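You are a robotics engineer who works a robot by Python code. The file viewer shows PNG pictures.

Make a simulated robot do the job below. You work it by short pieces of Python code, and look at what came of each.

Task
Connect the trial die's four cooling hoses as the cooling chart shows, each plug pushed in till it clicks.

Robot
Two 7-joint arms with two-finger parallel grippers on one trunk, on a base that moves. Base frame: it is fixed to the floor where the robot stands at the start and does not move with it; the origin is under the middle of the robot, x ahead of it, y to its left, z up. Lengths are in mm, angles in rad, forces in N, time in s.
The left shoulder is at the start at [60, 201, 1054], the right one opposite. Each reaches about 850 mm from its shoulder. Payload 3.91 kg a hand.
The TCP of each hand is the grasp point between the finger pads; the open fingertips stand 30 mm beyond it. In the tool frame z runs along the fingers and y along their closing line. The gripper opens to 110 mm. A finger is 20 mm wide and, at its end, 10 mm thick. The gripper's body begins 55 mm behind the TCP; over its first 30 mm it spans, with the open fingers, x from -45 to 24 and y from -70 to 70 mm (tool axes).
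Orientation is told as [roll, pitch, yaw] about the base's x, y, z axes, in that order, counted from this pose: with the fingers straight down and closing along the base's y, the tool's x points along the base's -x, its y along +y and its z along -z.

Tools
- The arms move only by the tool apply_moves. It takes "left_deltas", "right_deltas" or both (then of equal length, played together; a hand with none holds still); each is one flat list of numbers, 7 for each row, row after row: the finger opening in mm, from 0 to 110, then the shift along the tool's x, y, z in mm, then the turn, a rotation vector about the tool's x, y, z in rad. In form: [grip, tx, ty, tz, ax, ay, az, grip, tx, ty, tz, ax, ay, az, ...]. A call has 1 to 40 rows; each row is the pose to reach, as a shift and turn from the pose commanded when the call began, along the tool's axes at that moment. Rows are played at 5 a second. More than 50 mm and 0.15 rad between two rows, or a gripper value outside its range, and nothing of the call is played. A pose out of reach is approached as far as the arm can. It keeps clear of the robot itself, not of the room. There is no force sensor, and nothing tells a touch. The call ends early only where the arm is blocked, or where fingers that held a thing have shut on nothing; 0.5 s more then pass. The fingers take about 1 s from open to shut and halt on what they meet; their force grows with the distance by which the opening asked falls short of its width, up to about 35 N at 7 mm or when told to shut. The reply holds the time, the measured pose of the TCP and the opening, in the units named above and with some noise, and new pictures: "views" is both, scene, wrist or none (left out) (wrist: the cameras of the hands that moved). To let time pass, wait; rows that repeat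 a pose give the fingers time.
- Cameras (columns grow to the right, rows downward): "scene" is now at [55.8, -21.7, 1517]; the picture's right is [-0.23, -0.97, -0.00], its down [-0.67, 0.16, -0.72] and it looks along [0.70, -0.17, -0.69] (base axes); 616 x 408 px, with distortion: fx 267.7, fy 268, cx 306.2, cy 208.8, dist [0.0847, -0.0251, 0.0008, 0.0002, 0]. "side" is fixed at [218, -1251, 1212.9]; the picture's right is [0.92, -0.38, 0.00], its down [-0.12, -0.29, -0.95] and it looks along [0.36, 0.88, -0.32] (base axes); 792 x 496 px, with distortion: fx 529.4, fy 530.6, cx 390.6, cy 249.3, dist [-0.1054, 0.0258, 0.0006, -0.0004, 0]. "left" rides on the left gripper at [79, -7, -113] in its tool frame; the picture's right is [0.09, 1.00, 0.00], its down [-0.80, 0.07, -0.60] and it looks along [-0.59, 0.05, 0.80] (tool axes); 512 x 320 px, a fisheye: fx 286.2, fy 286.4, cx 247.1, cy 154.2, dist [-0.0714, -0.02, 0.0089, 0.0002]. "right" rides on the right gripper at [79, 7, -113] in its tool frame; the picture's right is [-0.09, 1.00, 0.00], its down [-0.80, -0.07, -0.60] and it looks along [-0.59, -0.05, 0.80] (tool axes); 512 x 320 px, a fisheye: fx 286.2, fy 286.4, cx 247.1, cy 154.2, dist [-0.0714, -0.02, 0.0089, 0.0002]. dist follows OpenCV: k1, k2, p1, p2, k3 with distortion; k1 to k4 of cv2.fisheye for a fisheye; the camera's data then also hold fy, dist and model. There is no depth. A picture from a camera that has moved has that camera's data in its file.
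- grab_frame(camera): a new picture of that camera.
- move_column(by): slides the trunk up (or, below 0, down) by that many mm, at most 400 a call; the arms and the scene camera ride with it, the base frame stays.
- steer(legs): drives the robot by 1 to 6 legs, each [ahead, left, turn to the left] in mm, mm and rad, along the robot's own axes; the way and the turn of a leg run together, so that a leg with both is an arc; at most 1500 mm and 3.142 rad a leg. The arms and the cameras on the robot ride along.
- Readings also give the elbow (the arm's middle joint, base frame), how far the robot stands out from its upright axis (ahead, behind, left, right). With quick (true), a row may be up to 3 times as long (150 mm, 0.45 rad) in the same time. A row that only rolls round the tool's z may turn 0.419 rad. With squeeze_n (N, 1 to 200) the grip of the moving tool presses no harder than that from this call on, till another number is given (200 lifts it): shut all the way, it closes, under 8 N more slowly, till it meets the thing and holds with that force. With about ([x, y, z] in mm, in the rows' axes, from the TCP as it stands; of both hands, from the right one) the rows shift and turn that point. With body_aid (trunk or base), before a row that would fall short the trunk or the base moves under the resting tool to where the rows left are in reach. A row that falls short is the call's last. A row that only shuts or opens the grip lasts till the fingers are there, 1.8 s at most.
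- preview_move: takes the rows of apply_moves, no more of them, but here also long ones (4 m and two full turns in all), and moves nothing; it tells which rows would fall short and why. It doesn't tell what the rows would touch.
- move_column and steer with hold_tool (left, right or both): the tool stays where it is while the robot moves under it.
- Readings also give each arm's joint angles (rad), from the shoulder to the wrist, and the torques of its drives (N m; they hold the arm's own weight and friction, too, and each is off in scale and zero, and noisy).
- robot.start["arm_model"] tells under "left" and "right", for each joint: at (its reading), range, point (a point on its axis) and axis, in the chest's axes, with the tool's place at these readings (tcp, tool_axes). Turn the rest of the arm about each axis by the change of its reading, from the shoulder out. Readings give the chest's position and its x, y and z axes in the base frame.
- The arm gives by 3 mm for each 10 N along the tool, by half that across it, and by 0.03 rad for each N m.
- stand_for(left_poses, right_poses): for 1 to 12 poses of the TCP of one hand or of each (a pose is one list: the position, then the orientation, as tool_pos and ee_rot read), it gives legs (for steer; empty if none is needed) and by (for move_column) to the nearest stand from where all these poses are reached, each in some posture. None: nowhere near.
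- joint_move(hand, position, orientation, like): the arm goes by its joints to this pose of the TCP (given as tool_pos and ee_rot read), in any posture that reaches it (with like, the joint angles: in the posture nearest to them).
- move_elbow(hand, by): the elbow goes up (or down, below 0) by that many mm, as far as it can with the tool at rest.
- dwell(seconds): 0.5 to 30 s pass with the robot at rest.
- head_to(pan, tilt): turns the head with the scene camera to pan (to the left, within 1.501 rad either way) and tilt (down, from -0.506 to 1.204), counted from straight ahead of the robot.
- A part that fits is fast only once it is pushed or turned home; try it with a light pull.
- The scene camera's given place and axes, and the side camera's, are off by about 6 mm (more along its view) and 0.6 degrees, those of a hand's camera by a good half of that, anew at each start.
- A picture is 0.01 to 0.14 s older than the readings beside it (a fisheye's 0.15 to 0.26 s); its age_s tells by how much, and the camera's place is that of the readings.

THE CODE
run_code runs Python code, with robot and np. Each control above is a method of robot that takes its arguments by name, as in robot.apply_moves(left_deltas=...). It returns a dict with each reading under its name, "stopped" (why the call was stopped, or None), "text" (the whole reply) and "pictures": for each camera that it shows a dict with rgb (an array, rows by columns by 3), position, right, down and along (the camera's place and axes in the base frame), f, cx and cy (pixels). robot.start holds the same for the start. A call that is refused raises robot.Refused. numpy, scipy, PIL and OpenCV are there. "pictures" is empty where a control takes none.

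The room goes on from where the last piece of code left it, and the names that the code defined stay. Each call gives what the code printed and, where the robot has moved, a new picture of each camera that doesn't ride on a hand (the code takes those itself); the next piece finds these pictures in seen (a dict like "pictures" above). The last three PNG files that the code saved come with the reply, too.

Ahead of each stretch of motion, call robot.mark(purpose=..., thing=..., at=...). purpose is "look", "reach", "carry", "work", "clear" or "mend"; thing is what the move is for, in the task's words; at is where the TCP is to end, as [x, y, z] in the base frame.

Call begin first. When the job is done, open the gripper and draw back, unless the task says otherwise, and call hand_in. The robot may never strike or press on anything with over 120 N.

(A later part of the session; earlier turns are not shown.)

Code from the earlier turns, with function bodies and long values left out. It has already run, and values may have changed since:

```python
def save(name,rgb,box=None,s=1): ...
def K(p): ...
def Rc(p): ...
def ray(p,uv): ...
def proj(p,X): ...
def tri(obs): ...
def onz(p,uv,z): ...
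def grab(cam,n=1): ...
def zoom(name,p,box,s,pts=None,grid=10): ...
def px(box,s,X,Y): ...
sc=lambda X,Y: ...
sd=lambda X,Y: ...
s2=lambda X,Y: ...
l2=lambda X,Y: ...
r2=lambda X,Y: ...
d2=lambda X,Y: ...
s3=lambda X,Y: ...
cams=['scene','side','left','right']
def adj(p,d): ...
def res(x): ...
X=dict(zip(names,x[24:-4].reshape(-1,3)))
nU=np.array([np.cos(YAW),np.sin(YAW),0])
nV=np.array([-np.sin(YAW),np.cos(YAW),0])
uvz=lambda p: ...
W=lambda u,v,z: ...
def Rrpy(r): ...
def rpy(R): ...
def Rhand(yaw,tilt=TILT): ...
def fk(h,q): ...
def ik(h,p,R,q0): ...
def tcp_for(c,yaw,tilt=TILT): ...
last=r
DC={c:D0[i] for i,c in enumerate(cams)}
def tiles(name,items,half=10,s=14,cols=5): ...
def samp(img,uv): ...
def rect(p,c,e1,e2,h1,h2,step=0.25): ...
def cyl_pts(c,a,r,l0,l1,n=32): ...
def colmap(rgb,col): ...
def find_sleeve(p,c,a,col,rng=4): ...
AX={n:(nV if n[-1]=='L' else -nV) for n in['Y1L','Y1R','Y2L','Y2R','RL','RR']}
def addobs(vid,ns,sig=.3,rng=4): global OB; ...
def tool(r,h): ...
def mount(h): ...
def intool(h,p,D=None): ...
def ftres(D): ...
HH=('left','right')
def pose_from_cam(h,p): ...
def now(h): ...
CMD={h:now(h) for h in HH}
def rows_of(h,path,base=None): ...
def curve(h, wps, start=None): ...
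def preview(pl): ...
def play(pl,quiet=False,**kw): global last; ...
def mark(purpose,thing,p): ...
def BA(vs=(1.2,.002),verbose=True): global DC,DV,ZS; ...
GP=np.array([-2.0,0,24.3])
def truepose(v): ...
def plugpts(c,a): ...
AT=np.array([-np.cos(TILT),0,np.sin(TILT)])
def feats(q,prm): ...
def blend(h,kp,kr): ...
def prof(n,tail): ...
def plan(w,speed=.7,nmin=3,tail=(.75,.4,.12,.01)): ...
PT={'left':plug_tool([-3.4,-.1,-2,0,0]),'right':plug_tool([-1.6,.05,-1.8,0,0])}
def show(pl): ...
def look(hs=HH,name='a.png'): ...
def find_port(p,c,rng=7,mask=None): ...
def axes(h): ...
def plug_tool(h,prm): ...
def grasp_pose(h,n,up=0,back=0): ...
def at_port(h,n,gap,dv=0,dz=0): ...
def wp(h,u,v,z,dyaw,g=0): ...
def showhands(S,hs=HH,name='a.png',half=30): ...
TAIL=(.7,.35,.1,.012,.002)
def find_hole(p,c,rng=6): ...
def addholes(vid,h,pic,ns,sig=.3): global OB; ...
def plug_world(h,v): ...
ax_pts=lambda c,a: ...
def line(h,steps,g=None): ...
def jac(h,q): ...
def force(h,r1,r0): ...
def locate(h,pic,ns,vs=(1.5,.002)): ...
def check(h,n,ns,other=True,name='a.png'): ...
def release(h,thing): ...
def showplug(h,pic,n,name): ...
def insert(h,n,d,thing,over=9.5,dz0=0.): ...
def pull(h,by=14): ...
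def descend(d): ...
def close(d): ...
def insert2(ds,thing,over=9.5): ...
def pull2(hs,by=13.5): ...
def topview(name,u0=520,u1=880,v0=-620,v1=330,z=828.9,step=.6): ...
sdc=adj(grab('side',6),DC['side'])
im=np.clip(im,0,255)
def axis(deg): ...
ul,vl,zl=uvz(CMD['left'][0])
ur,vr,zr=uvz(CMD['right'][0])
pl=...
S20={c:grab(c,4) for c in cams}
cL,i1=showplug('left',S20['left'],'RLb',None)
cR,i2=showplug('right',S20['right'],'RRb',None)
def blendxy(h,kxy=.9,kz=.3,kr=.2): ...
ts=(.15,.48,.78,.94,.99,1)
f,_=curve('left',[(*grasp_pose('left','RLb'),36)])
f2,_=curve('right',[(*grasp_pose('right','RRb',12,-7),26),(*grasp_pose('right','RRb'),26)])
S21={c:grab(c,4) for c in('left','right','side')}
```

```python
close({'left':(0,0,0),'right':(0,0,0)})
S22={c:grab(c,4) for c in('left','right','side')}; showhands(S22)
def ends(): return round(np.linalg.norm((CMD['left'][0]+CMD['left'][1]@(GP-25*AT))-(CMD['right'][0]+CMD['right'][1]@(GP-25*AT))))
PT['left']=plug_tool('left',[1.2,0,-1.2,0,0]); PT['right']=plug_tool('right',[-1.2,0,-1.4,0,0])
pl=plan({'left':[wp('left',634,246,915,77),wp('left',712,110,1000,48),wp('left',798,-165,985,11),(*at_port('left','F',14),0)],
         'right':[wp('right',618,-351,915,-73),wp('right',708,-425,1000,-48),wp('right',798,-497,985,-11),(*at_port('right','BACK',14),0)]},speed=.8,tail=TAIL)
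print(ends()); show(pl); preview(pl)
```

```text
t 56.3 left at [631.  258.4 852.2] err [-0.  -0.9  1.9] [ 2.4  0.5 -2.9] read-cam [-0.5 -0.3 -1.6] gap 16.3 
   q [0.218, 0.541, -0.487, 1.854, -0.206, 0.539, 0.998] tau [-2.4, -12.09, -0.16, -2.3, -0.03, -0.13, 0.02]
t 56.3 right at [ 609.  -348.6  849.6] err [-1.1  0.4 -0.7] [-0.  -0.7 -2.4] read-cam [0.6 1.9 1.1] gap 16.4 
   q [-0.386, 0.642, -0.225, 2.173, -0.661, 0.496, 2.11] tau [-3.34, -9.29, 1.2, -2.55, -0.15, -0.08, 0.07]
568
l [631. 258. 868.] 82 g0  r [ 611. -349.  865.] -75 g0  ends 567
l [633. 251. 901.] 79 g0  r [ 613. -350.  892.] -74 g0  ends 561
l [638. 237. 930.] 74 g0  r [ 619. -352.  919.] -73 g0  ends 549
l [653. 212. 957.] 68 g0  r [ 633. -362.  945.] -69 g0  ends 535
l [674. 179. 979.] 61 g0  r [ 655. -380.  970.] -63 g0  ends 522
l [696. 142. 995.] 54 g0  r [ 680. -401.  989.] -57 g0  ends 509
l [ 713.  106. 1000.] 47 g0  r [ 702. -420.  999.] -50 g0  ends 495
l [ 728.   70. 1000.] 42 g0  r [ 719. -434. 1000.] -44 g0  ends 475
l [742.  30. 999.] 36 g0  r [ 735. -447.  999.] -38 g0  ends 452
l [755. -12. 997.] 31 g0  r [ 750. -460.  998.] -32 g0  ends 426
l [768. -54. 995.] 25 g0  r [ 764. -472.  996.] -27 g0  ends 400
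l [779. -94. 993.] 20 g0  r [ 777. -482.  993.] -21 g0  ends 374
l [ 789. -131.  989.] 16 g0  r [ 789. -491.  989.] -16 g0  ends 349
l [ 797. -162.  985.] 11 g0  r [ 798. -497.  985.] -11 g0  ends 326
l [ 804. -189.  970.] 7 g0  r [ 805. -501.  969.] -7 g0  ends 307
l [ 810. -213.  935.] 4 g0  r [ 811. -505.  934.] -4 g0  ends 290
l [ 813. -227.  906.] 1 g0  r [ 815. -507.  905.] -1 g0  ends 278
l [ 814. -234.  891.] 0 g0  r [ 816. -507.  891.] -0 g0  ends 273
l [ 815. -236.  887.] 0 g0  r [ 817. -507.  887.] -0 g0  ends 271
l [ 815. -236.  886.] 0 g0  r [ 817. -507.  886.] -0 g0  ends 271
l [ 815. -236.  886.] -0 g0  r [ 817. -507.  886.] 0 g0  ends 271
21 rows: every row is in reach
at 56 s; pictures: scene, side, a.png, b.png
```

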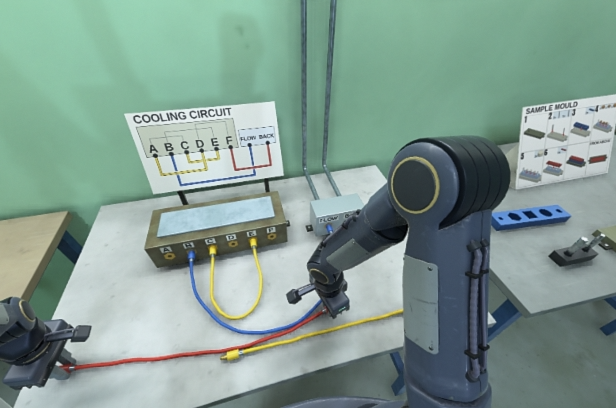

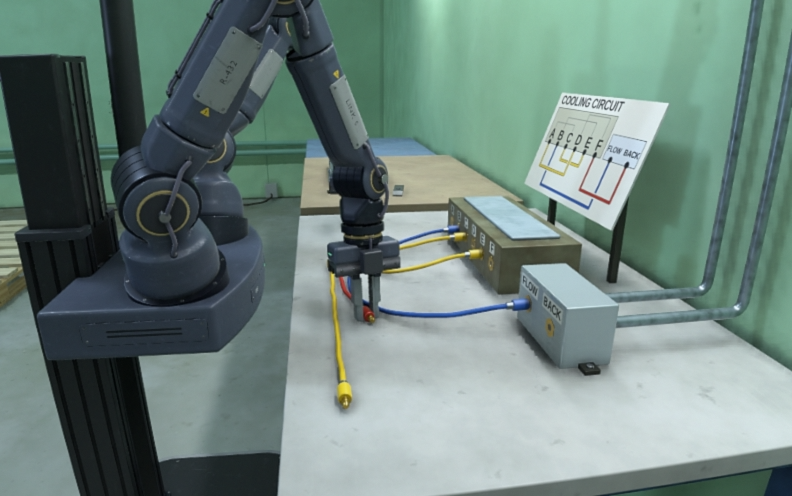

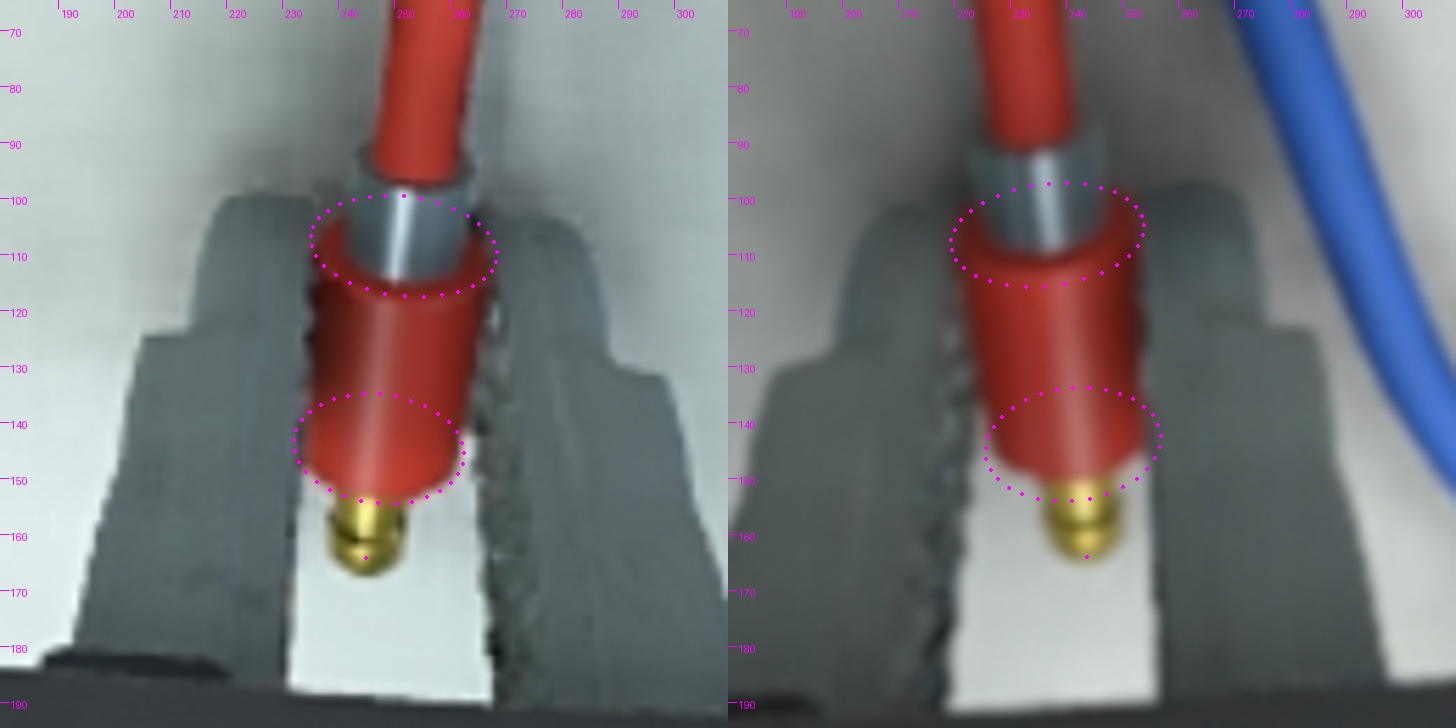

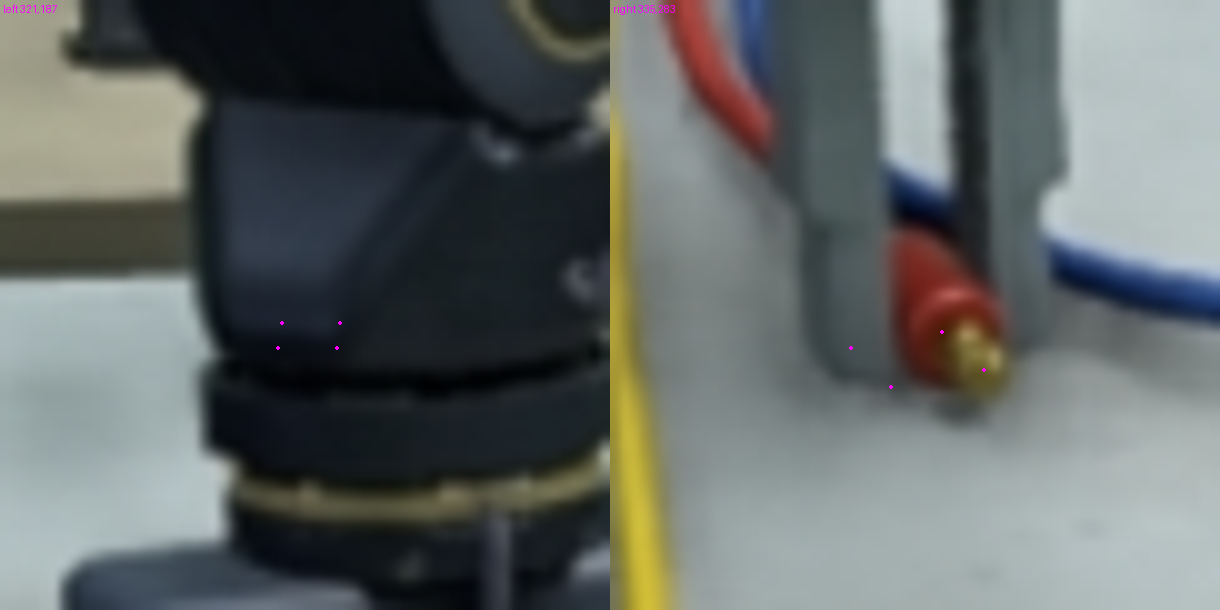

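```python
PT['left']=plug_tool('left',[1.4,0,-1.4,0,0]); PT['right']=plug_tool('right',[-.4,0,-1.4,0,0])
mark('carry','red cooling hose, plugs to port F and BACK',pl['left'][-1][1])
r=play(pl); rfree=last
SL_=check('left','F',['D','F'],name='a.png'); SR_=check('right','BACK',['BACK'],name='b.png')
save('c.png',np.vstack([SL_[h]['rgb'][:220] for h in HH]),None,3)
```

```text
t 61.4 left at [ 815.3 -236.4  887.5] err [0.5 0.  1.4] [ 1.1 -1.1  0.6] read-cam [ 0.3 -1.9 -1.4] gap 16.3 
   q [-0.483, 1.115, -0.035, 1.145, -0.389, 0.995, 0.688] tau [-5.74, -18.93, 1.05, -4.3, 0.03, -0.03, -0.01]
t 61.4 right at [ 815.7 -508.1  886.1] err [-1.1 -0.7 -0.1] [-1.6 -1.5 -5.4] read-cam [ 1.6  1.1 -0.3] gap 16.4 
   q [0.239, 0.773, 0.086, 1.368, -0.501, 0.902, 0.094] tau [-5.96, -15.96, 2.77, -4.93, -0.06, -0.15, 0.1]
left tip-F [-13.97  -2.94   1.32] axis [1.    0.    0.001] fit 0.06
right tip-BACK [-12.78   1.14   1.28] axis [ 1.    -0.005  0.002] fit 0.03
at 61 s; pictures: scene, side, a.png, b.png, c.png
```

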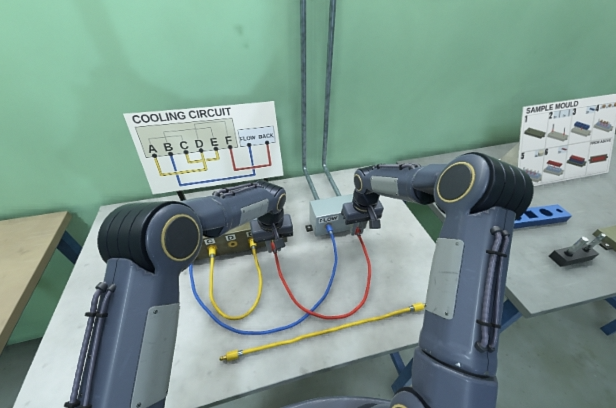

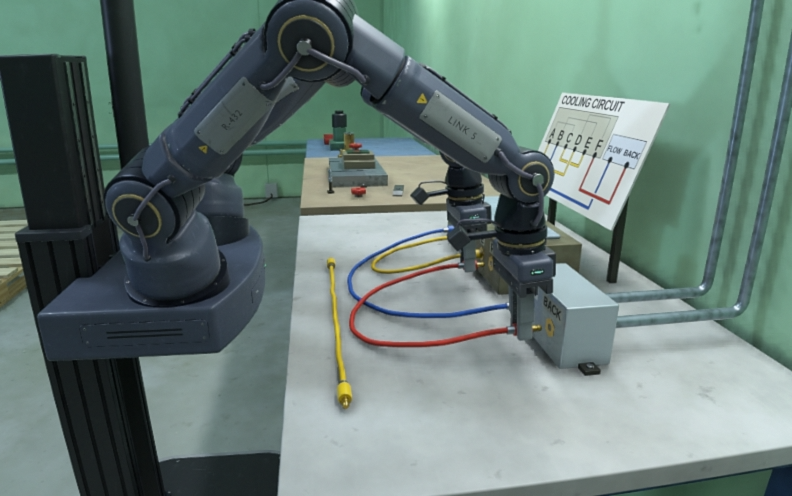

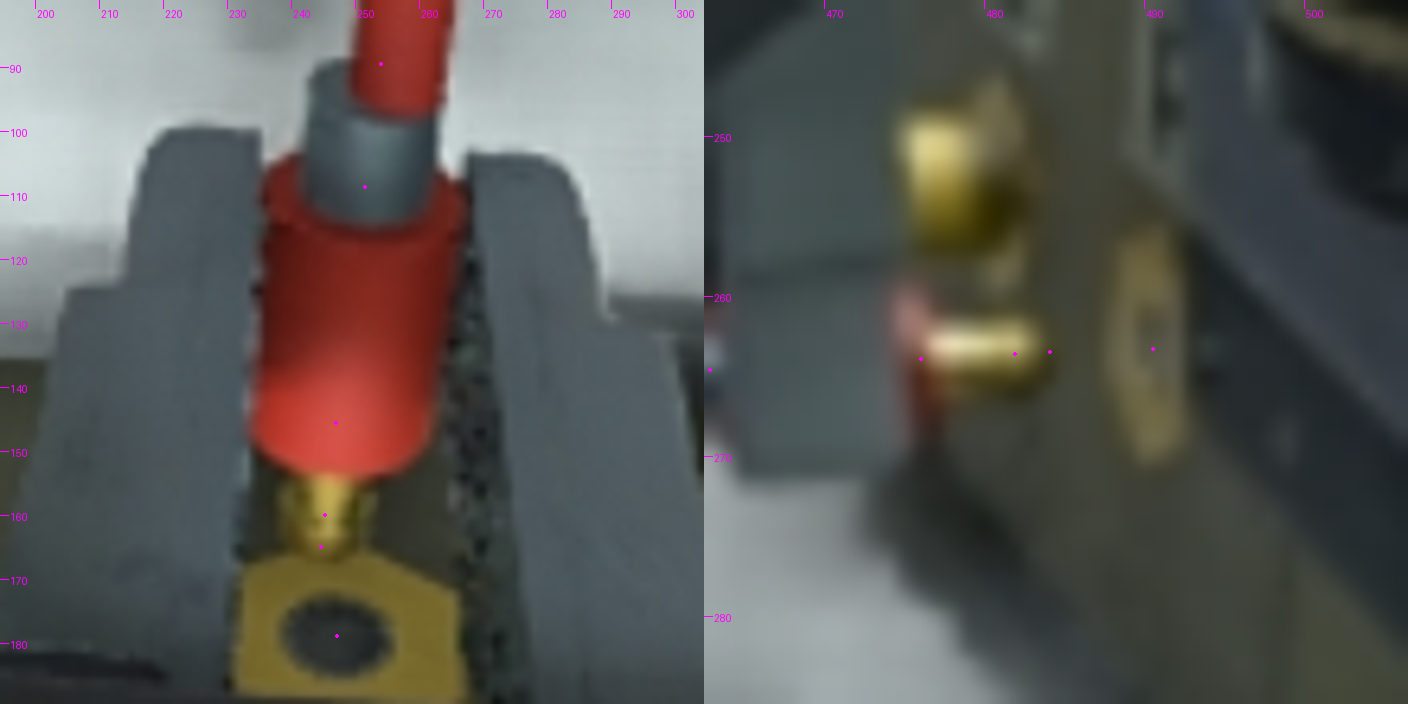

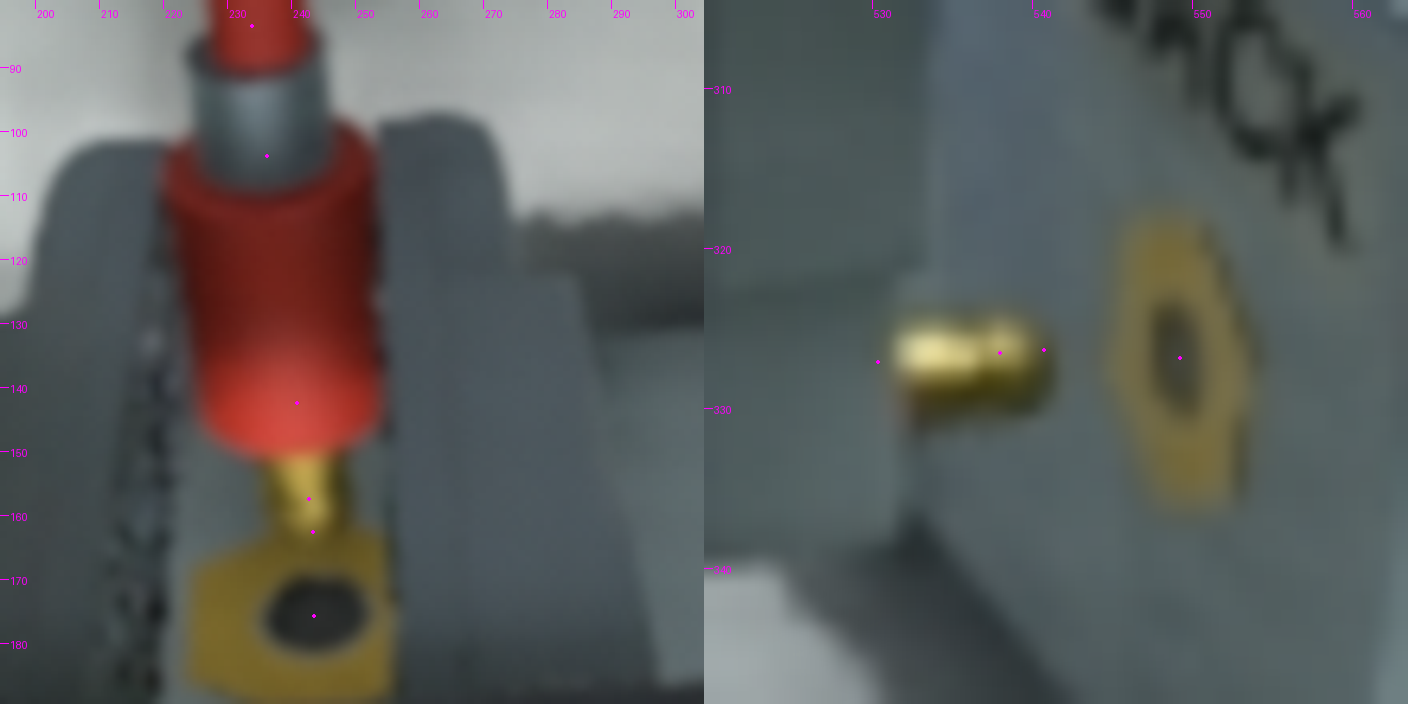

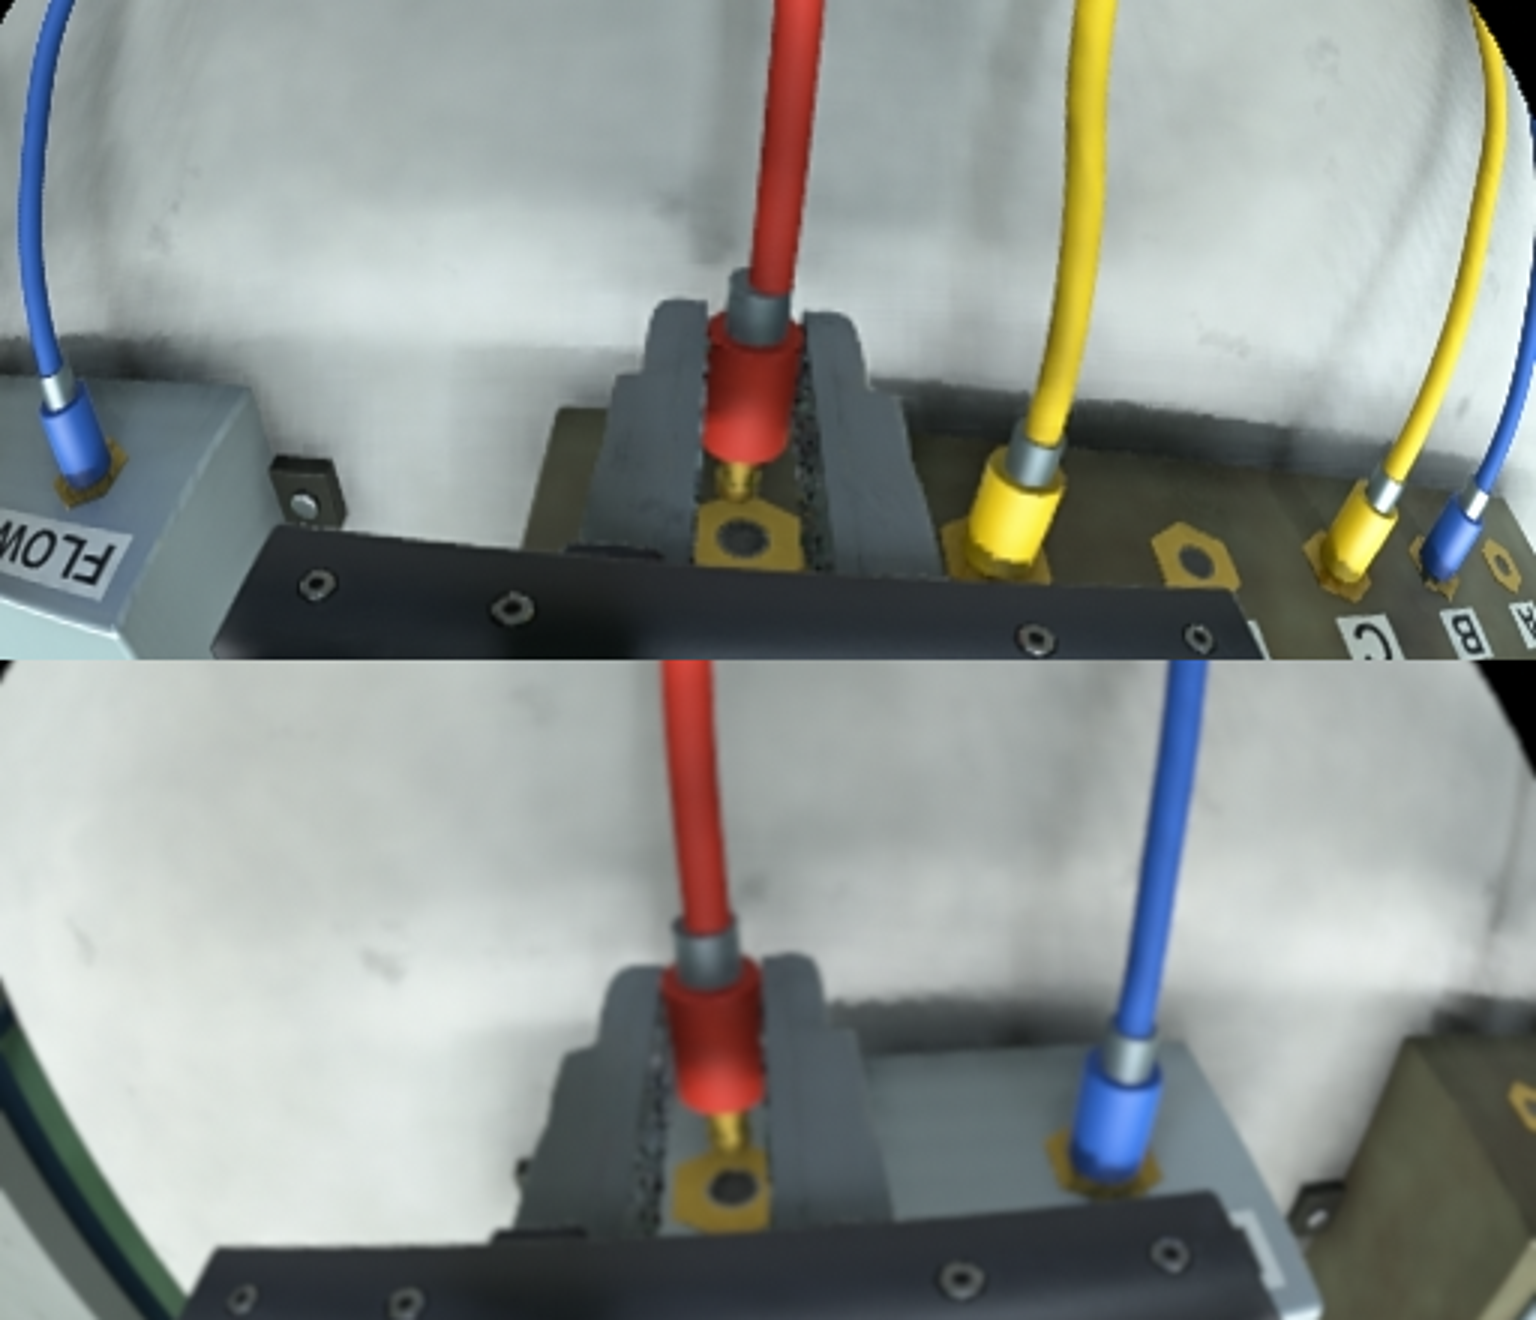

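```python
insert2({'left':('F',(-13.8,-2.8,1.0)),'right':('BACK',(-12.0,1.1,.4))},'red cooling hose, plugs into port F and BACK',over=10.5)
def sidecheck(ns,name):
    sdc=adj(grab('side',4),DC['side'])
    tiles(name,[(n,sdc,proj(sdc,X[n]-12*nU),proj(sdc,[X[n]-k*nU for k in(0,26,36)])) for n in ns],half=22,s=14,cols=len(ns))
_=check('left','F',list('D'),name='a.png'); sidecheck(['F','BACK'],'b.png'); PR1=grab('right',4); zoom('c.png',PR1,(195,80,305,190),6.4)
```

```text
t 63.5 left at [ 845.4 -234.3  887.3] err [-9.1 -0.8  2.2] [ 3.1 17.6 -1.2] read-cam [-0.8 -2.2  0.3] gap 16.3 
   q [-0.442, 1.213, -0.019, 0.932, -0.368, 1.112, 0.607] tau [-2.23, -21.98, -2.16, -10.01, -2.01, -3.09, 0.03]
t 63.5 right at [ 846.6 -508.8  886.8] err [-8.1 -0.3  1.1] [-1.8 19.6 -5.9] read-cam [ 0.4  0.9 -0.8] gap 16.4 
   q [0.225, 0.878, 0.091, 1.173, -0.482, 1.012, 0.059] tau [-9.8, -16.72, 5.36, -11.04, -0.03, -4.29, 0.09]
force left [18.9  0.  -1.8]
force right [21.3  1.2 -2.6]
left tip-F [16.37  0.73 -0.76] axis [ 1.    -0.001 -0.018] fit 0.03
at 64 s; pictures: scene, side, a.png, b.png, c.png
```

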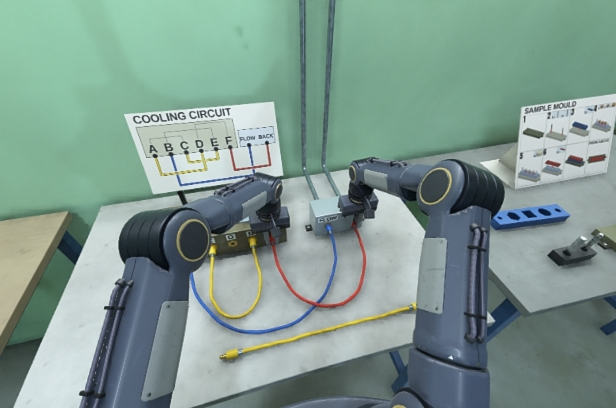

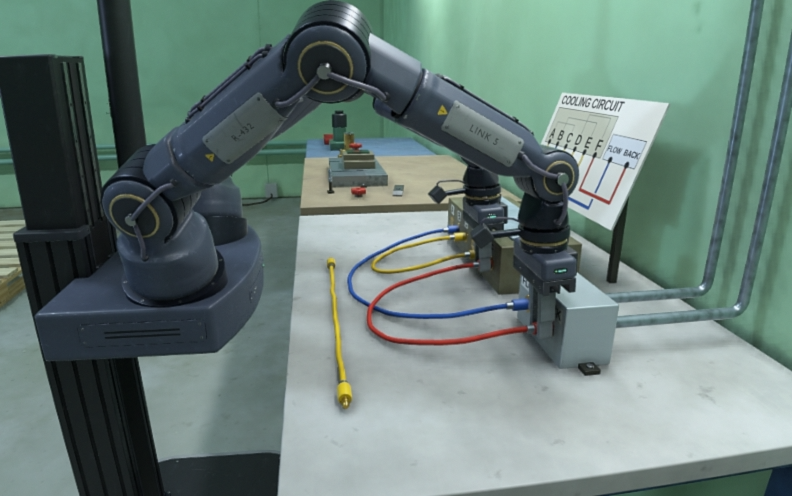

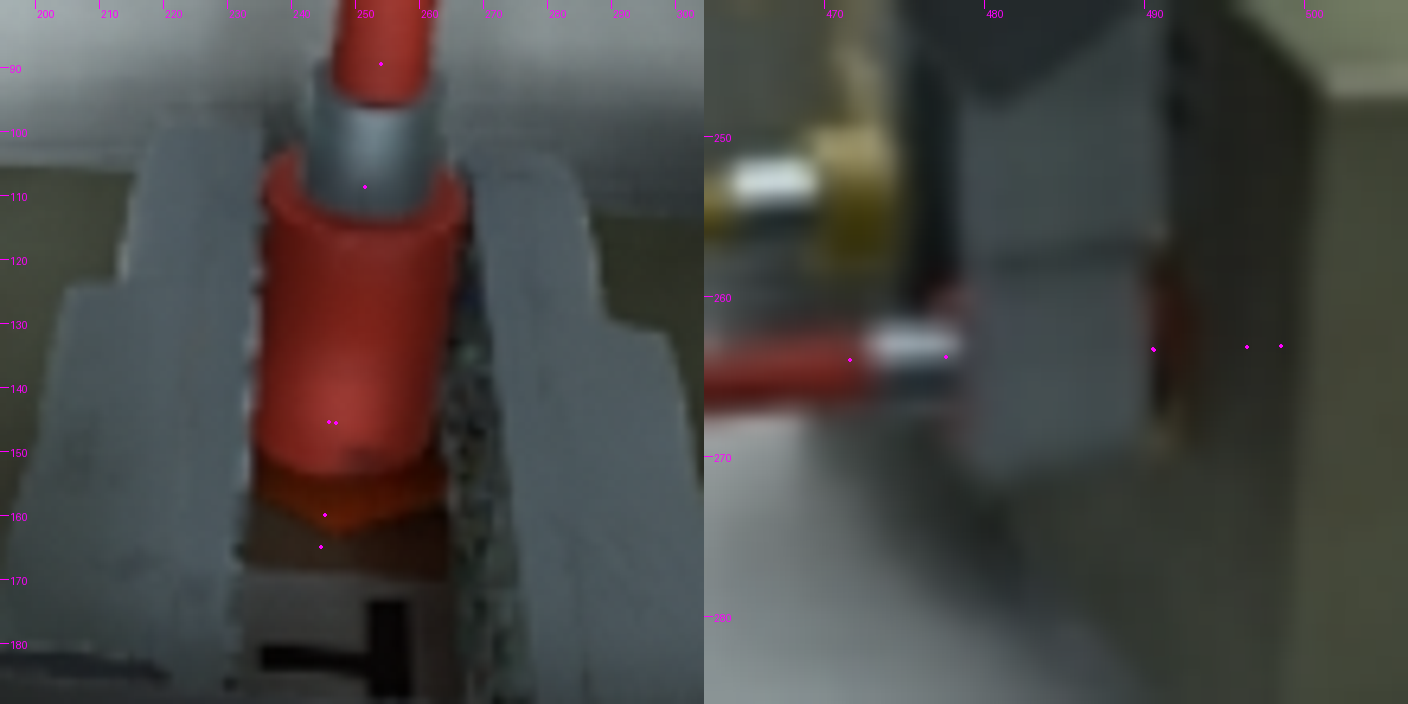

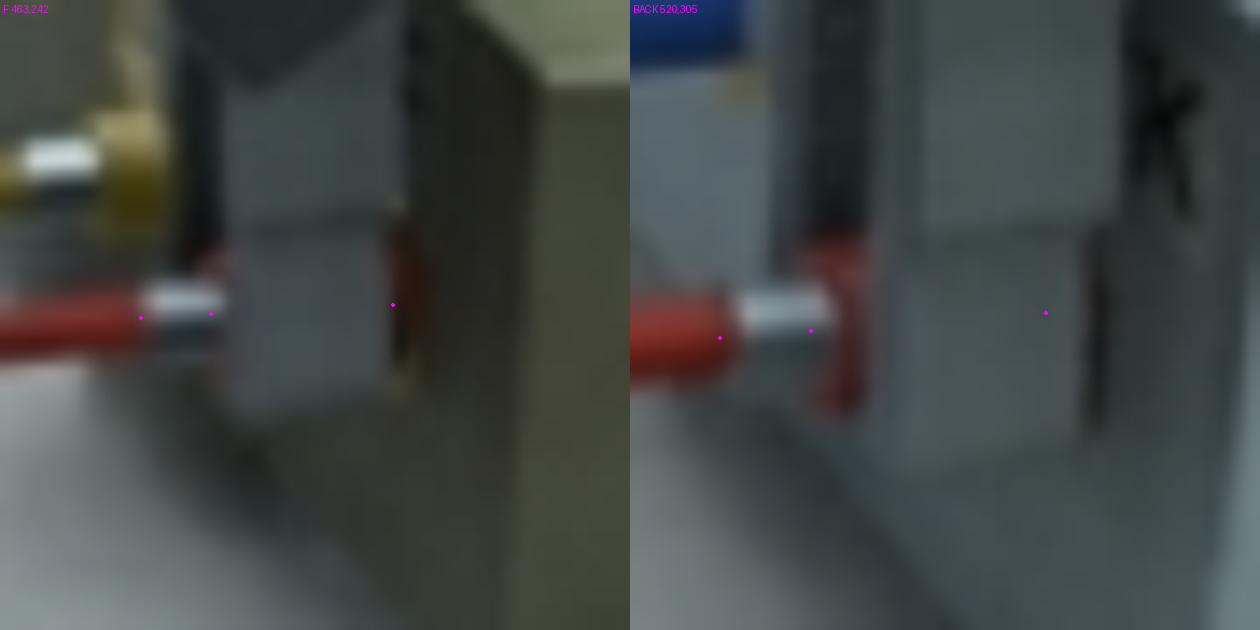

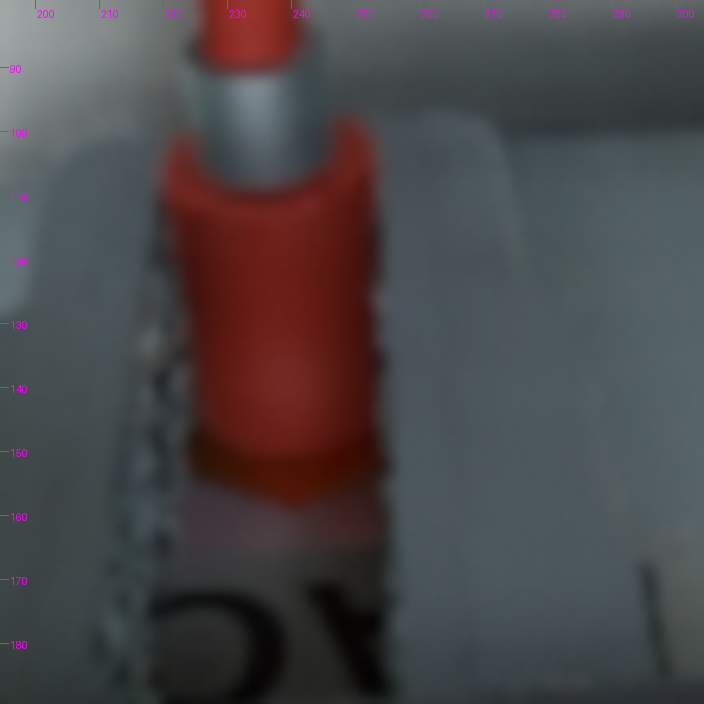

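```python
pull2(HH,14.5)
save('a.png',np.hstack([np.array(zoom(None,grab(h,4),(195,80,305,190),6.4)) for h in HH])); sidecheck(['F','BACK'],'b.png')
scc=topview('c.png',500,880,-680,150)
```

```text
t 64.5 left at [ 844.6 -235.2  884.7] err [ 4.6 -1.6 -0.4] [-5.3 -8.3 -1.5] read-cam [-0.2 -1.   0.8] gap 16.3 
   q [-0.454, 1.173, -0.028, 1.012, -0.38, 1.047, 0.632] tau [-5.82, -17.83, 0.39, -1.36, 0.33, 1.72, 0.14]
t 64.5 right at [ 847.4 -508.   886.2] err [7.2 0.5 0.5] [-2.8 -3.3 -1.2] read-cam [-0.5  0.9 -1.1] gap 16.4 
   q [0.227, 0.841, 0.087, 1.234, -0.489, 0.962, 0.07] tau [-6.48, -15.23, 3.35, -2.16, 0.46, 1.13, -0.04]
force left [-8.4  3.8  0.7]
force right [-7.5  3.1  1.4]
at 64 s; pictures: scene, side, a.png, b.png, c.png
```

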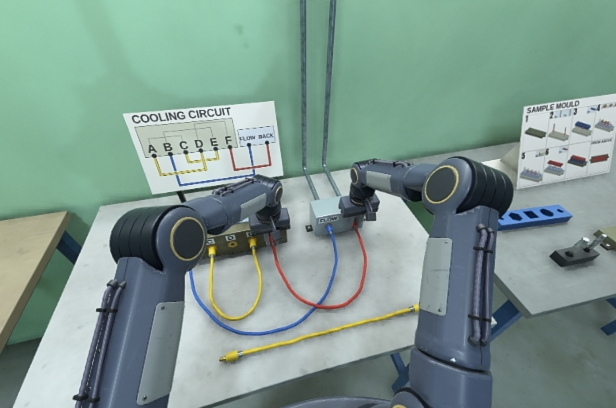

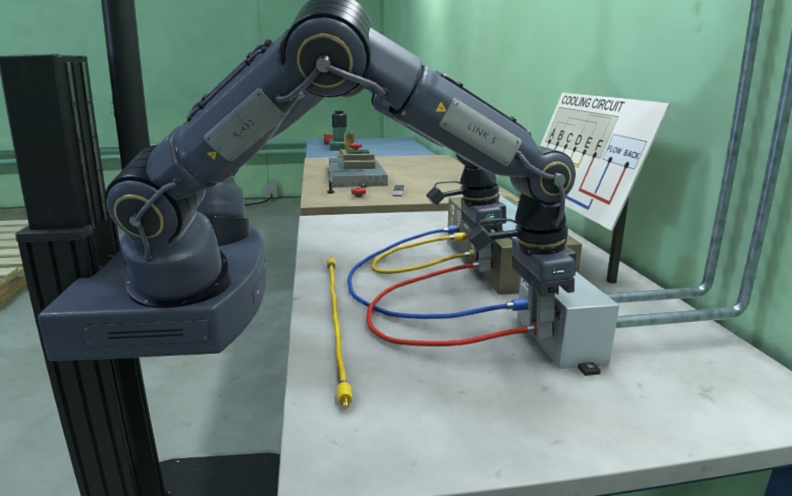

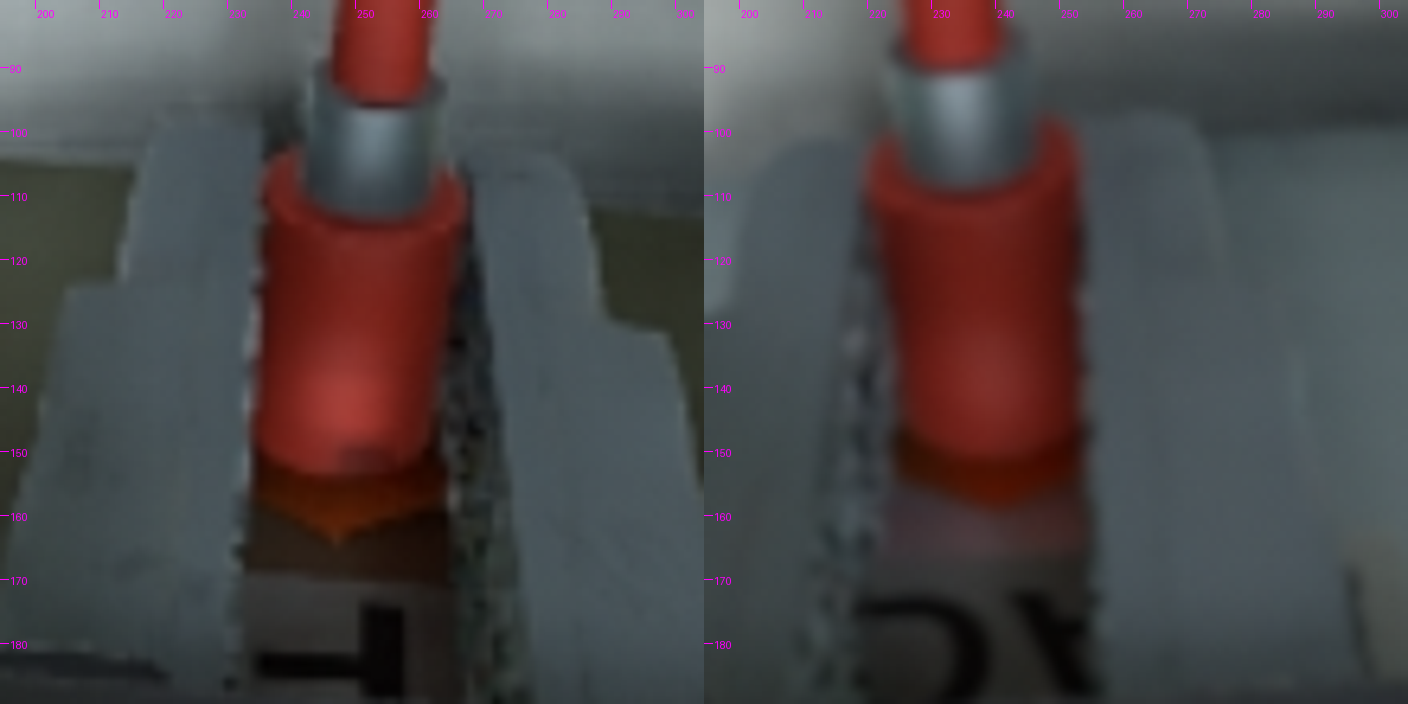

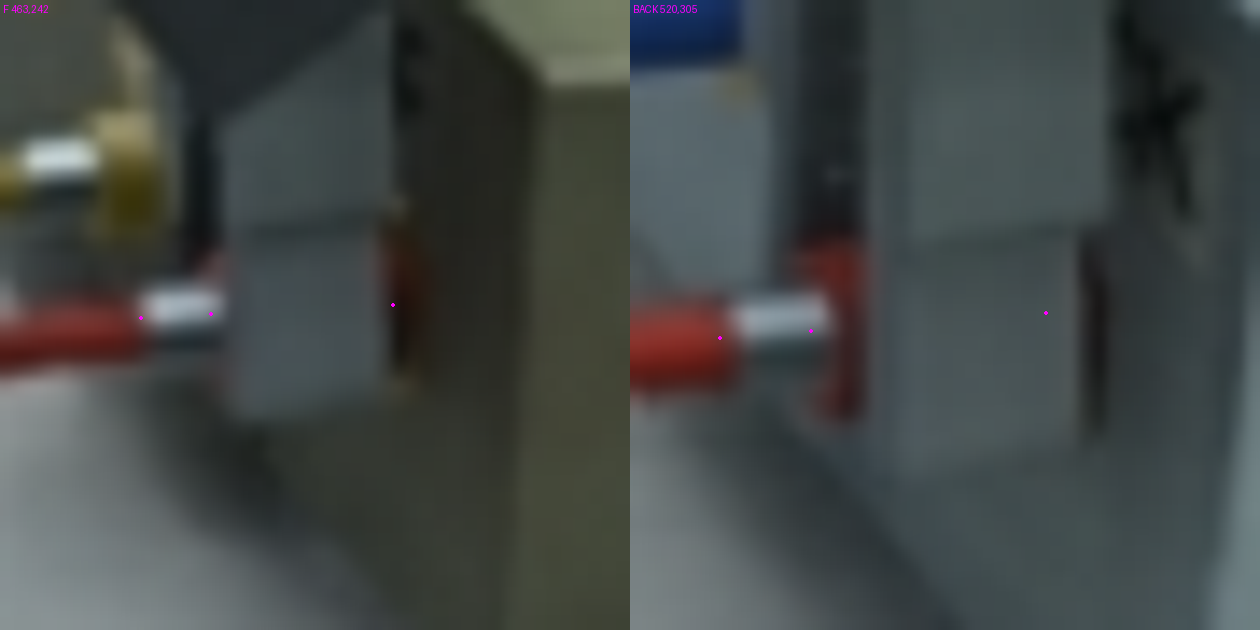

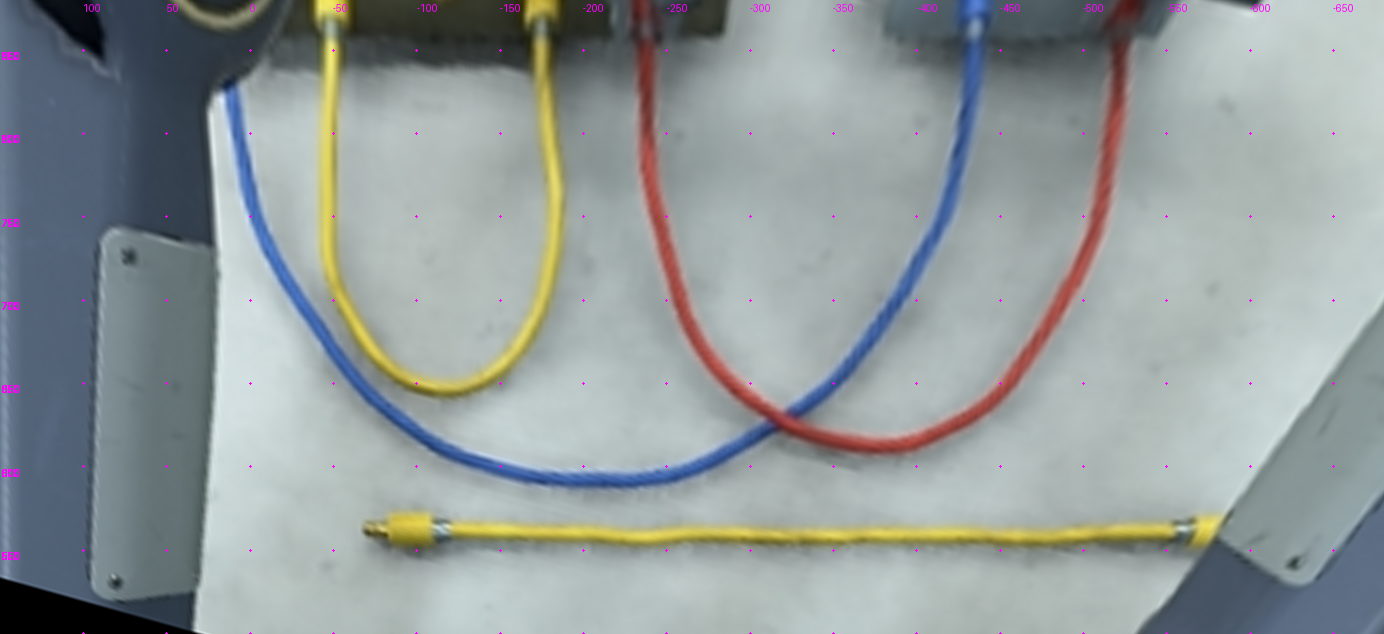

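```python
mark('clear','red cooling hose',CMD['left'][0]); r=play({h:[(36,*CMD[h])] for h in HH})
for h in HH: blend(h,.5,.25); PT[h]=plug_tool(h,[.6,0,-1.4,0,0])
X['Y1Lb']=X['Y1L'].copy(); AX['Y1Lb']=axis(88.5); X['Y1Rb']=X['Y1R'].copy(); AX['Y1Rb']=axis(-88.5)
ul,vl,zl=uvz(CMD['left'][0]); ur,vr,zr=uvz(CMD['right'][0])
pl=plan({'left':[wp('left',ul-12,vl+1,zl+33,2,36),wp('left',700,-170,938,44,36),(*grasp_pose('left','Y1Lb',45,10),36)],
         'right':[wp('right',ur-12,vr-1,zr+33,-2,36),wp('right',700,-537,938,-44,36),(*grasp_pose('right','Y1Rb',45,10),36)]},speed=.75,tail=TAIL)
pv=robot.preview_move(**{h+'_deltas':rows_of(h,pl[h]) for h in pl})['text']; print(pv)
if 'every row is in reach' in pv:
    mark('reach','plugs of the second yellow cooling hose',grasp_pose('left','Y1Lb')[0])
    r=play(pl)
    S24={c:grab(c,4) for c in cams}
    cL,i1=showplug('left',S24['left'],'Y1Lb',None); cR,i2=showplug('right',S24['right'],'Y1Rb',None); save('a.png',np.vstack([i1,i2]))
```

```text
t 65.4 left at [ 840.7 -233.   885.6] err [0.7 0.6 0.6] [-0.6 -1.4 -3.7] read-cam [-1.8 -1.2 -2.8] gap 36.3 
   q [-0.454, 1.171, -0.028, 1.019, -0.379, 1.051, 0.634] tau [-5.77, -19.05, 1.27, -4.8, 0.02, 0.05, -0.02]
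t 65.4 right at [ 841.7 -507.1  885.2] err [ 1.5  1.4 -0.6] [-1.9 -1.8 -3.8] read-cam [0.2 0.9 0.6] gap 36.3 
   q [0.227, 0.838, 0.087, 1.246, -0.489, 0.956, 0.072] tau [-5.65, -15.9, 3.03, -5.4, -0.03, -0.05, 0.04]
every row is in reach
t 69.4 left at [ 560.2 -109.8  894.3] err [-1.8 -0.4 -1.1] [ 4.3 -4.9  1.1] read-cam [ 0.3 -0.9 -0.7] gap 36.3 
   q [-0.963, 0.628, -0.51, 2.22, -0.175, 0.581, 2.211] tau [-2.12, -8.63, -0.49, -2.55, -0.02, 0.15, 0.0]
t 69.4 right at [ 560.8 -565.1  896.2] err [ 0.3 -0.3  0.7] [0.3 1.3 3.4] read-cam [ 0.9  1.3 -0.4] gap 36.3 
   q [0.129, 0.244, -0.384, 2.183, -0.546, 0.583, 1.484] tau [-2.32, -7.47, 1.59, -3.64, -0.11, 0.01, 0.09]
Y1Lb seen [560.9 -93.8 828.9] diff [-1.4  1.3 -0. ]
Y1Rb seen [ 559.3 -579.4  828.9] diff [-1.6 -0.2 -0.1]
at 69 s; pictures: scene, side, a.png
```

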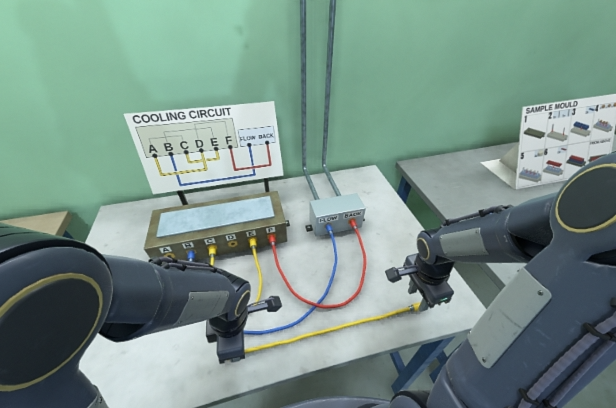

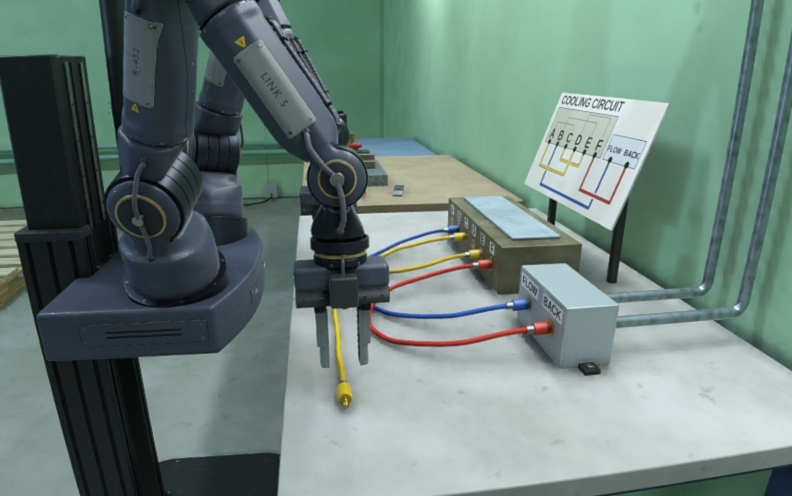

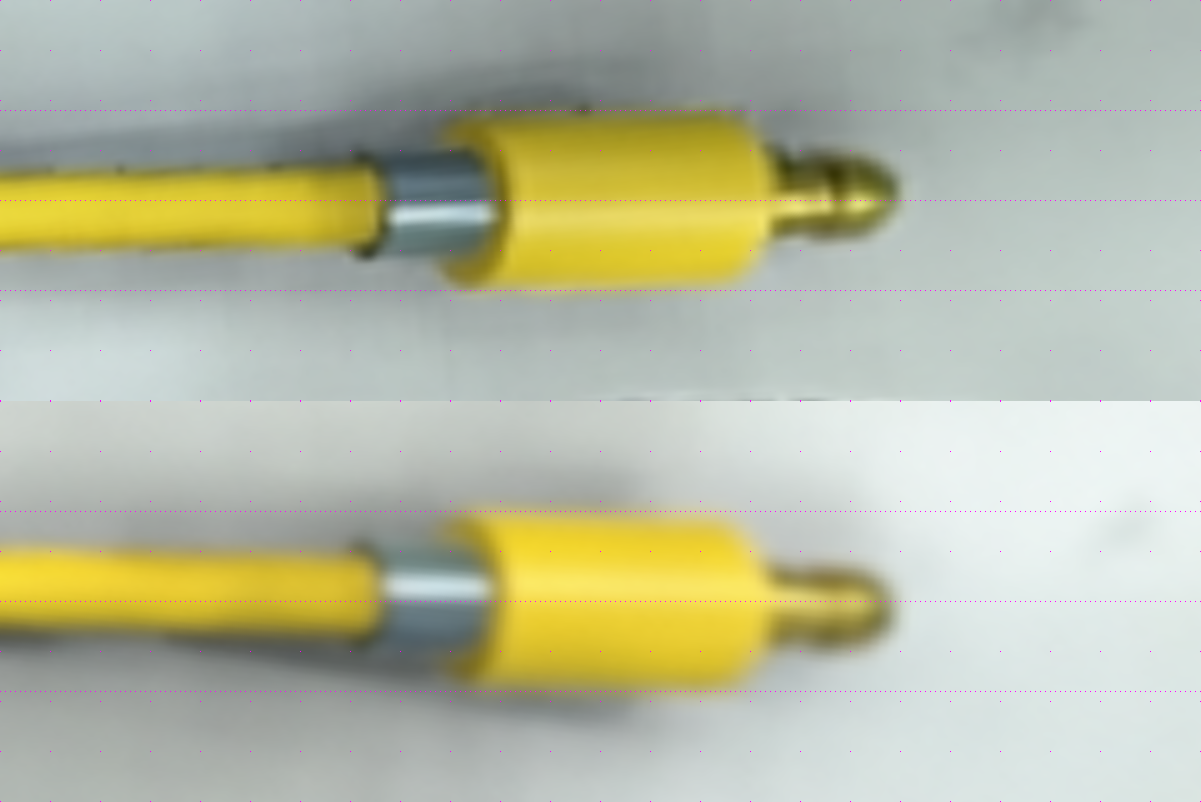

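```python
for h in HH: blendxy(h)
AX['Y1Lb']=axis(89.8); AX['Y1Rb']=axis(-90.1); X['Y1Lb']=cL-.3*AX['Y1Lb']; X['Y1Rb']=cR-1.0*AX['Y1Rb']
descend({'left':'Y1Lb','right':'Y1Rb'})
S25={c:grab(c,4) for c in('left','right','side')}; showhands(S25)
```

```text
t 70.7 left at [560.6 -98.5 851. ] err [-0.3 -0.   0.6] [-1.5 -0.6 -3.6] read-cam [-0.9 -1.6 -0.7] gap 36.3 
   q [-0.869, 0.754, -0.489, 2.248, -0.154, 0.408, 2.18] tau [-1.98, -8.77, -0.42, -1.53, -0.03, 0.1, -0.04]
t 70.7 right at [ 559.5 -573.2  851. ] err [0.2 0.7 0.7] [3.6 1.7 0.2] read-cam [-0.3 -0.1  0.9] gap 36.3 
   q [0.19, 0.389, -0.412, 2.182, -0.546, 0.419, 1.491] tau [-3.27, -8.17, 1.03, -3.01, -0.04, -0.17, 0.13]
at 71 s; pictures: scene, side, a.png, b.png
```

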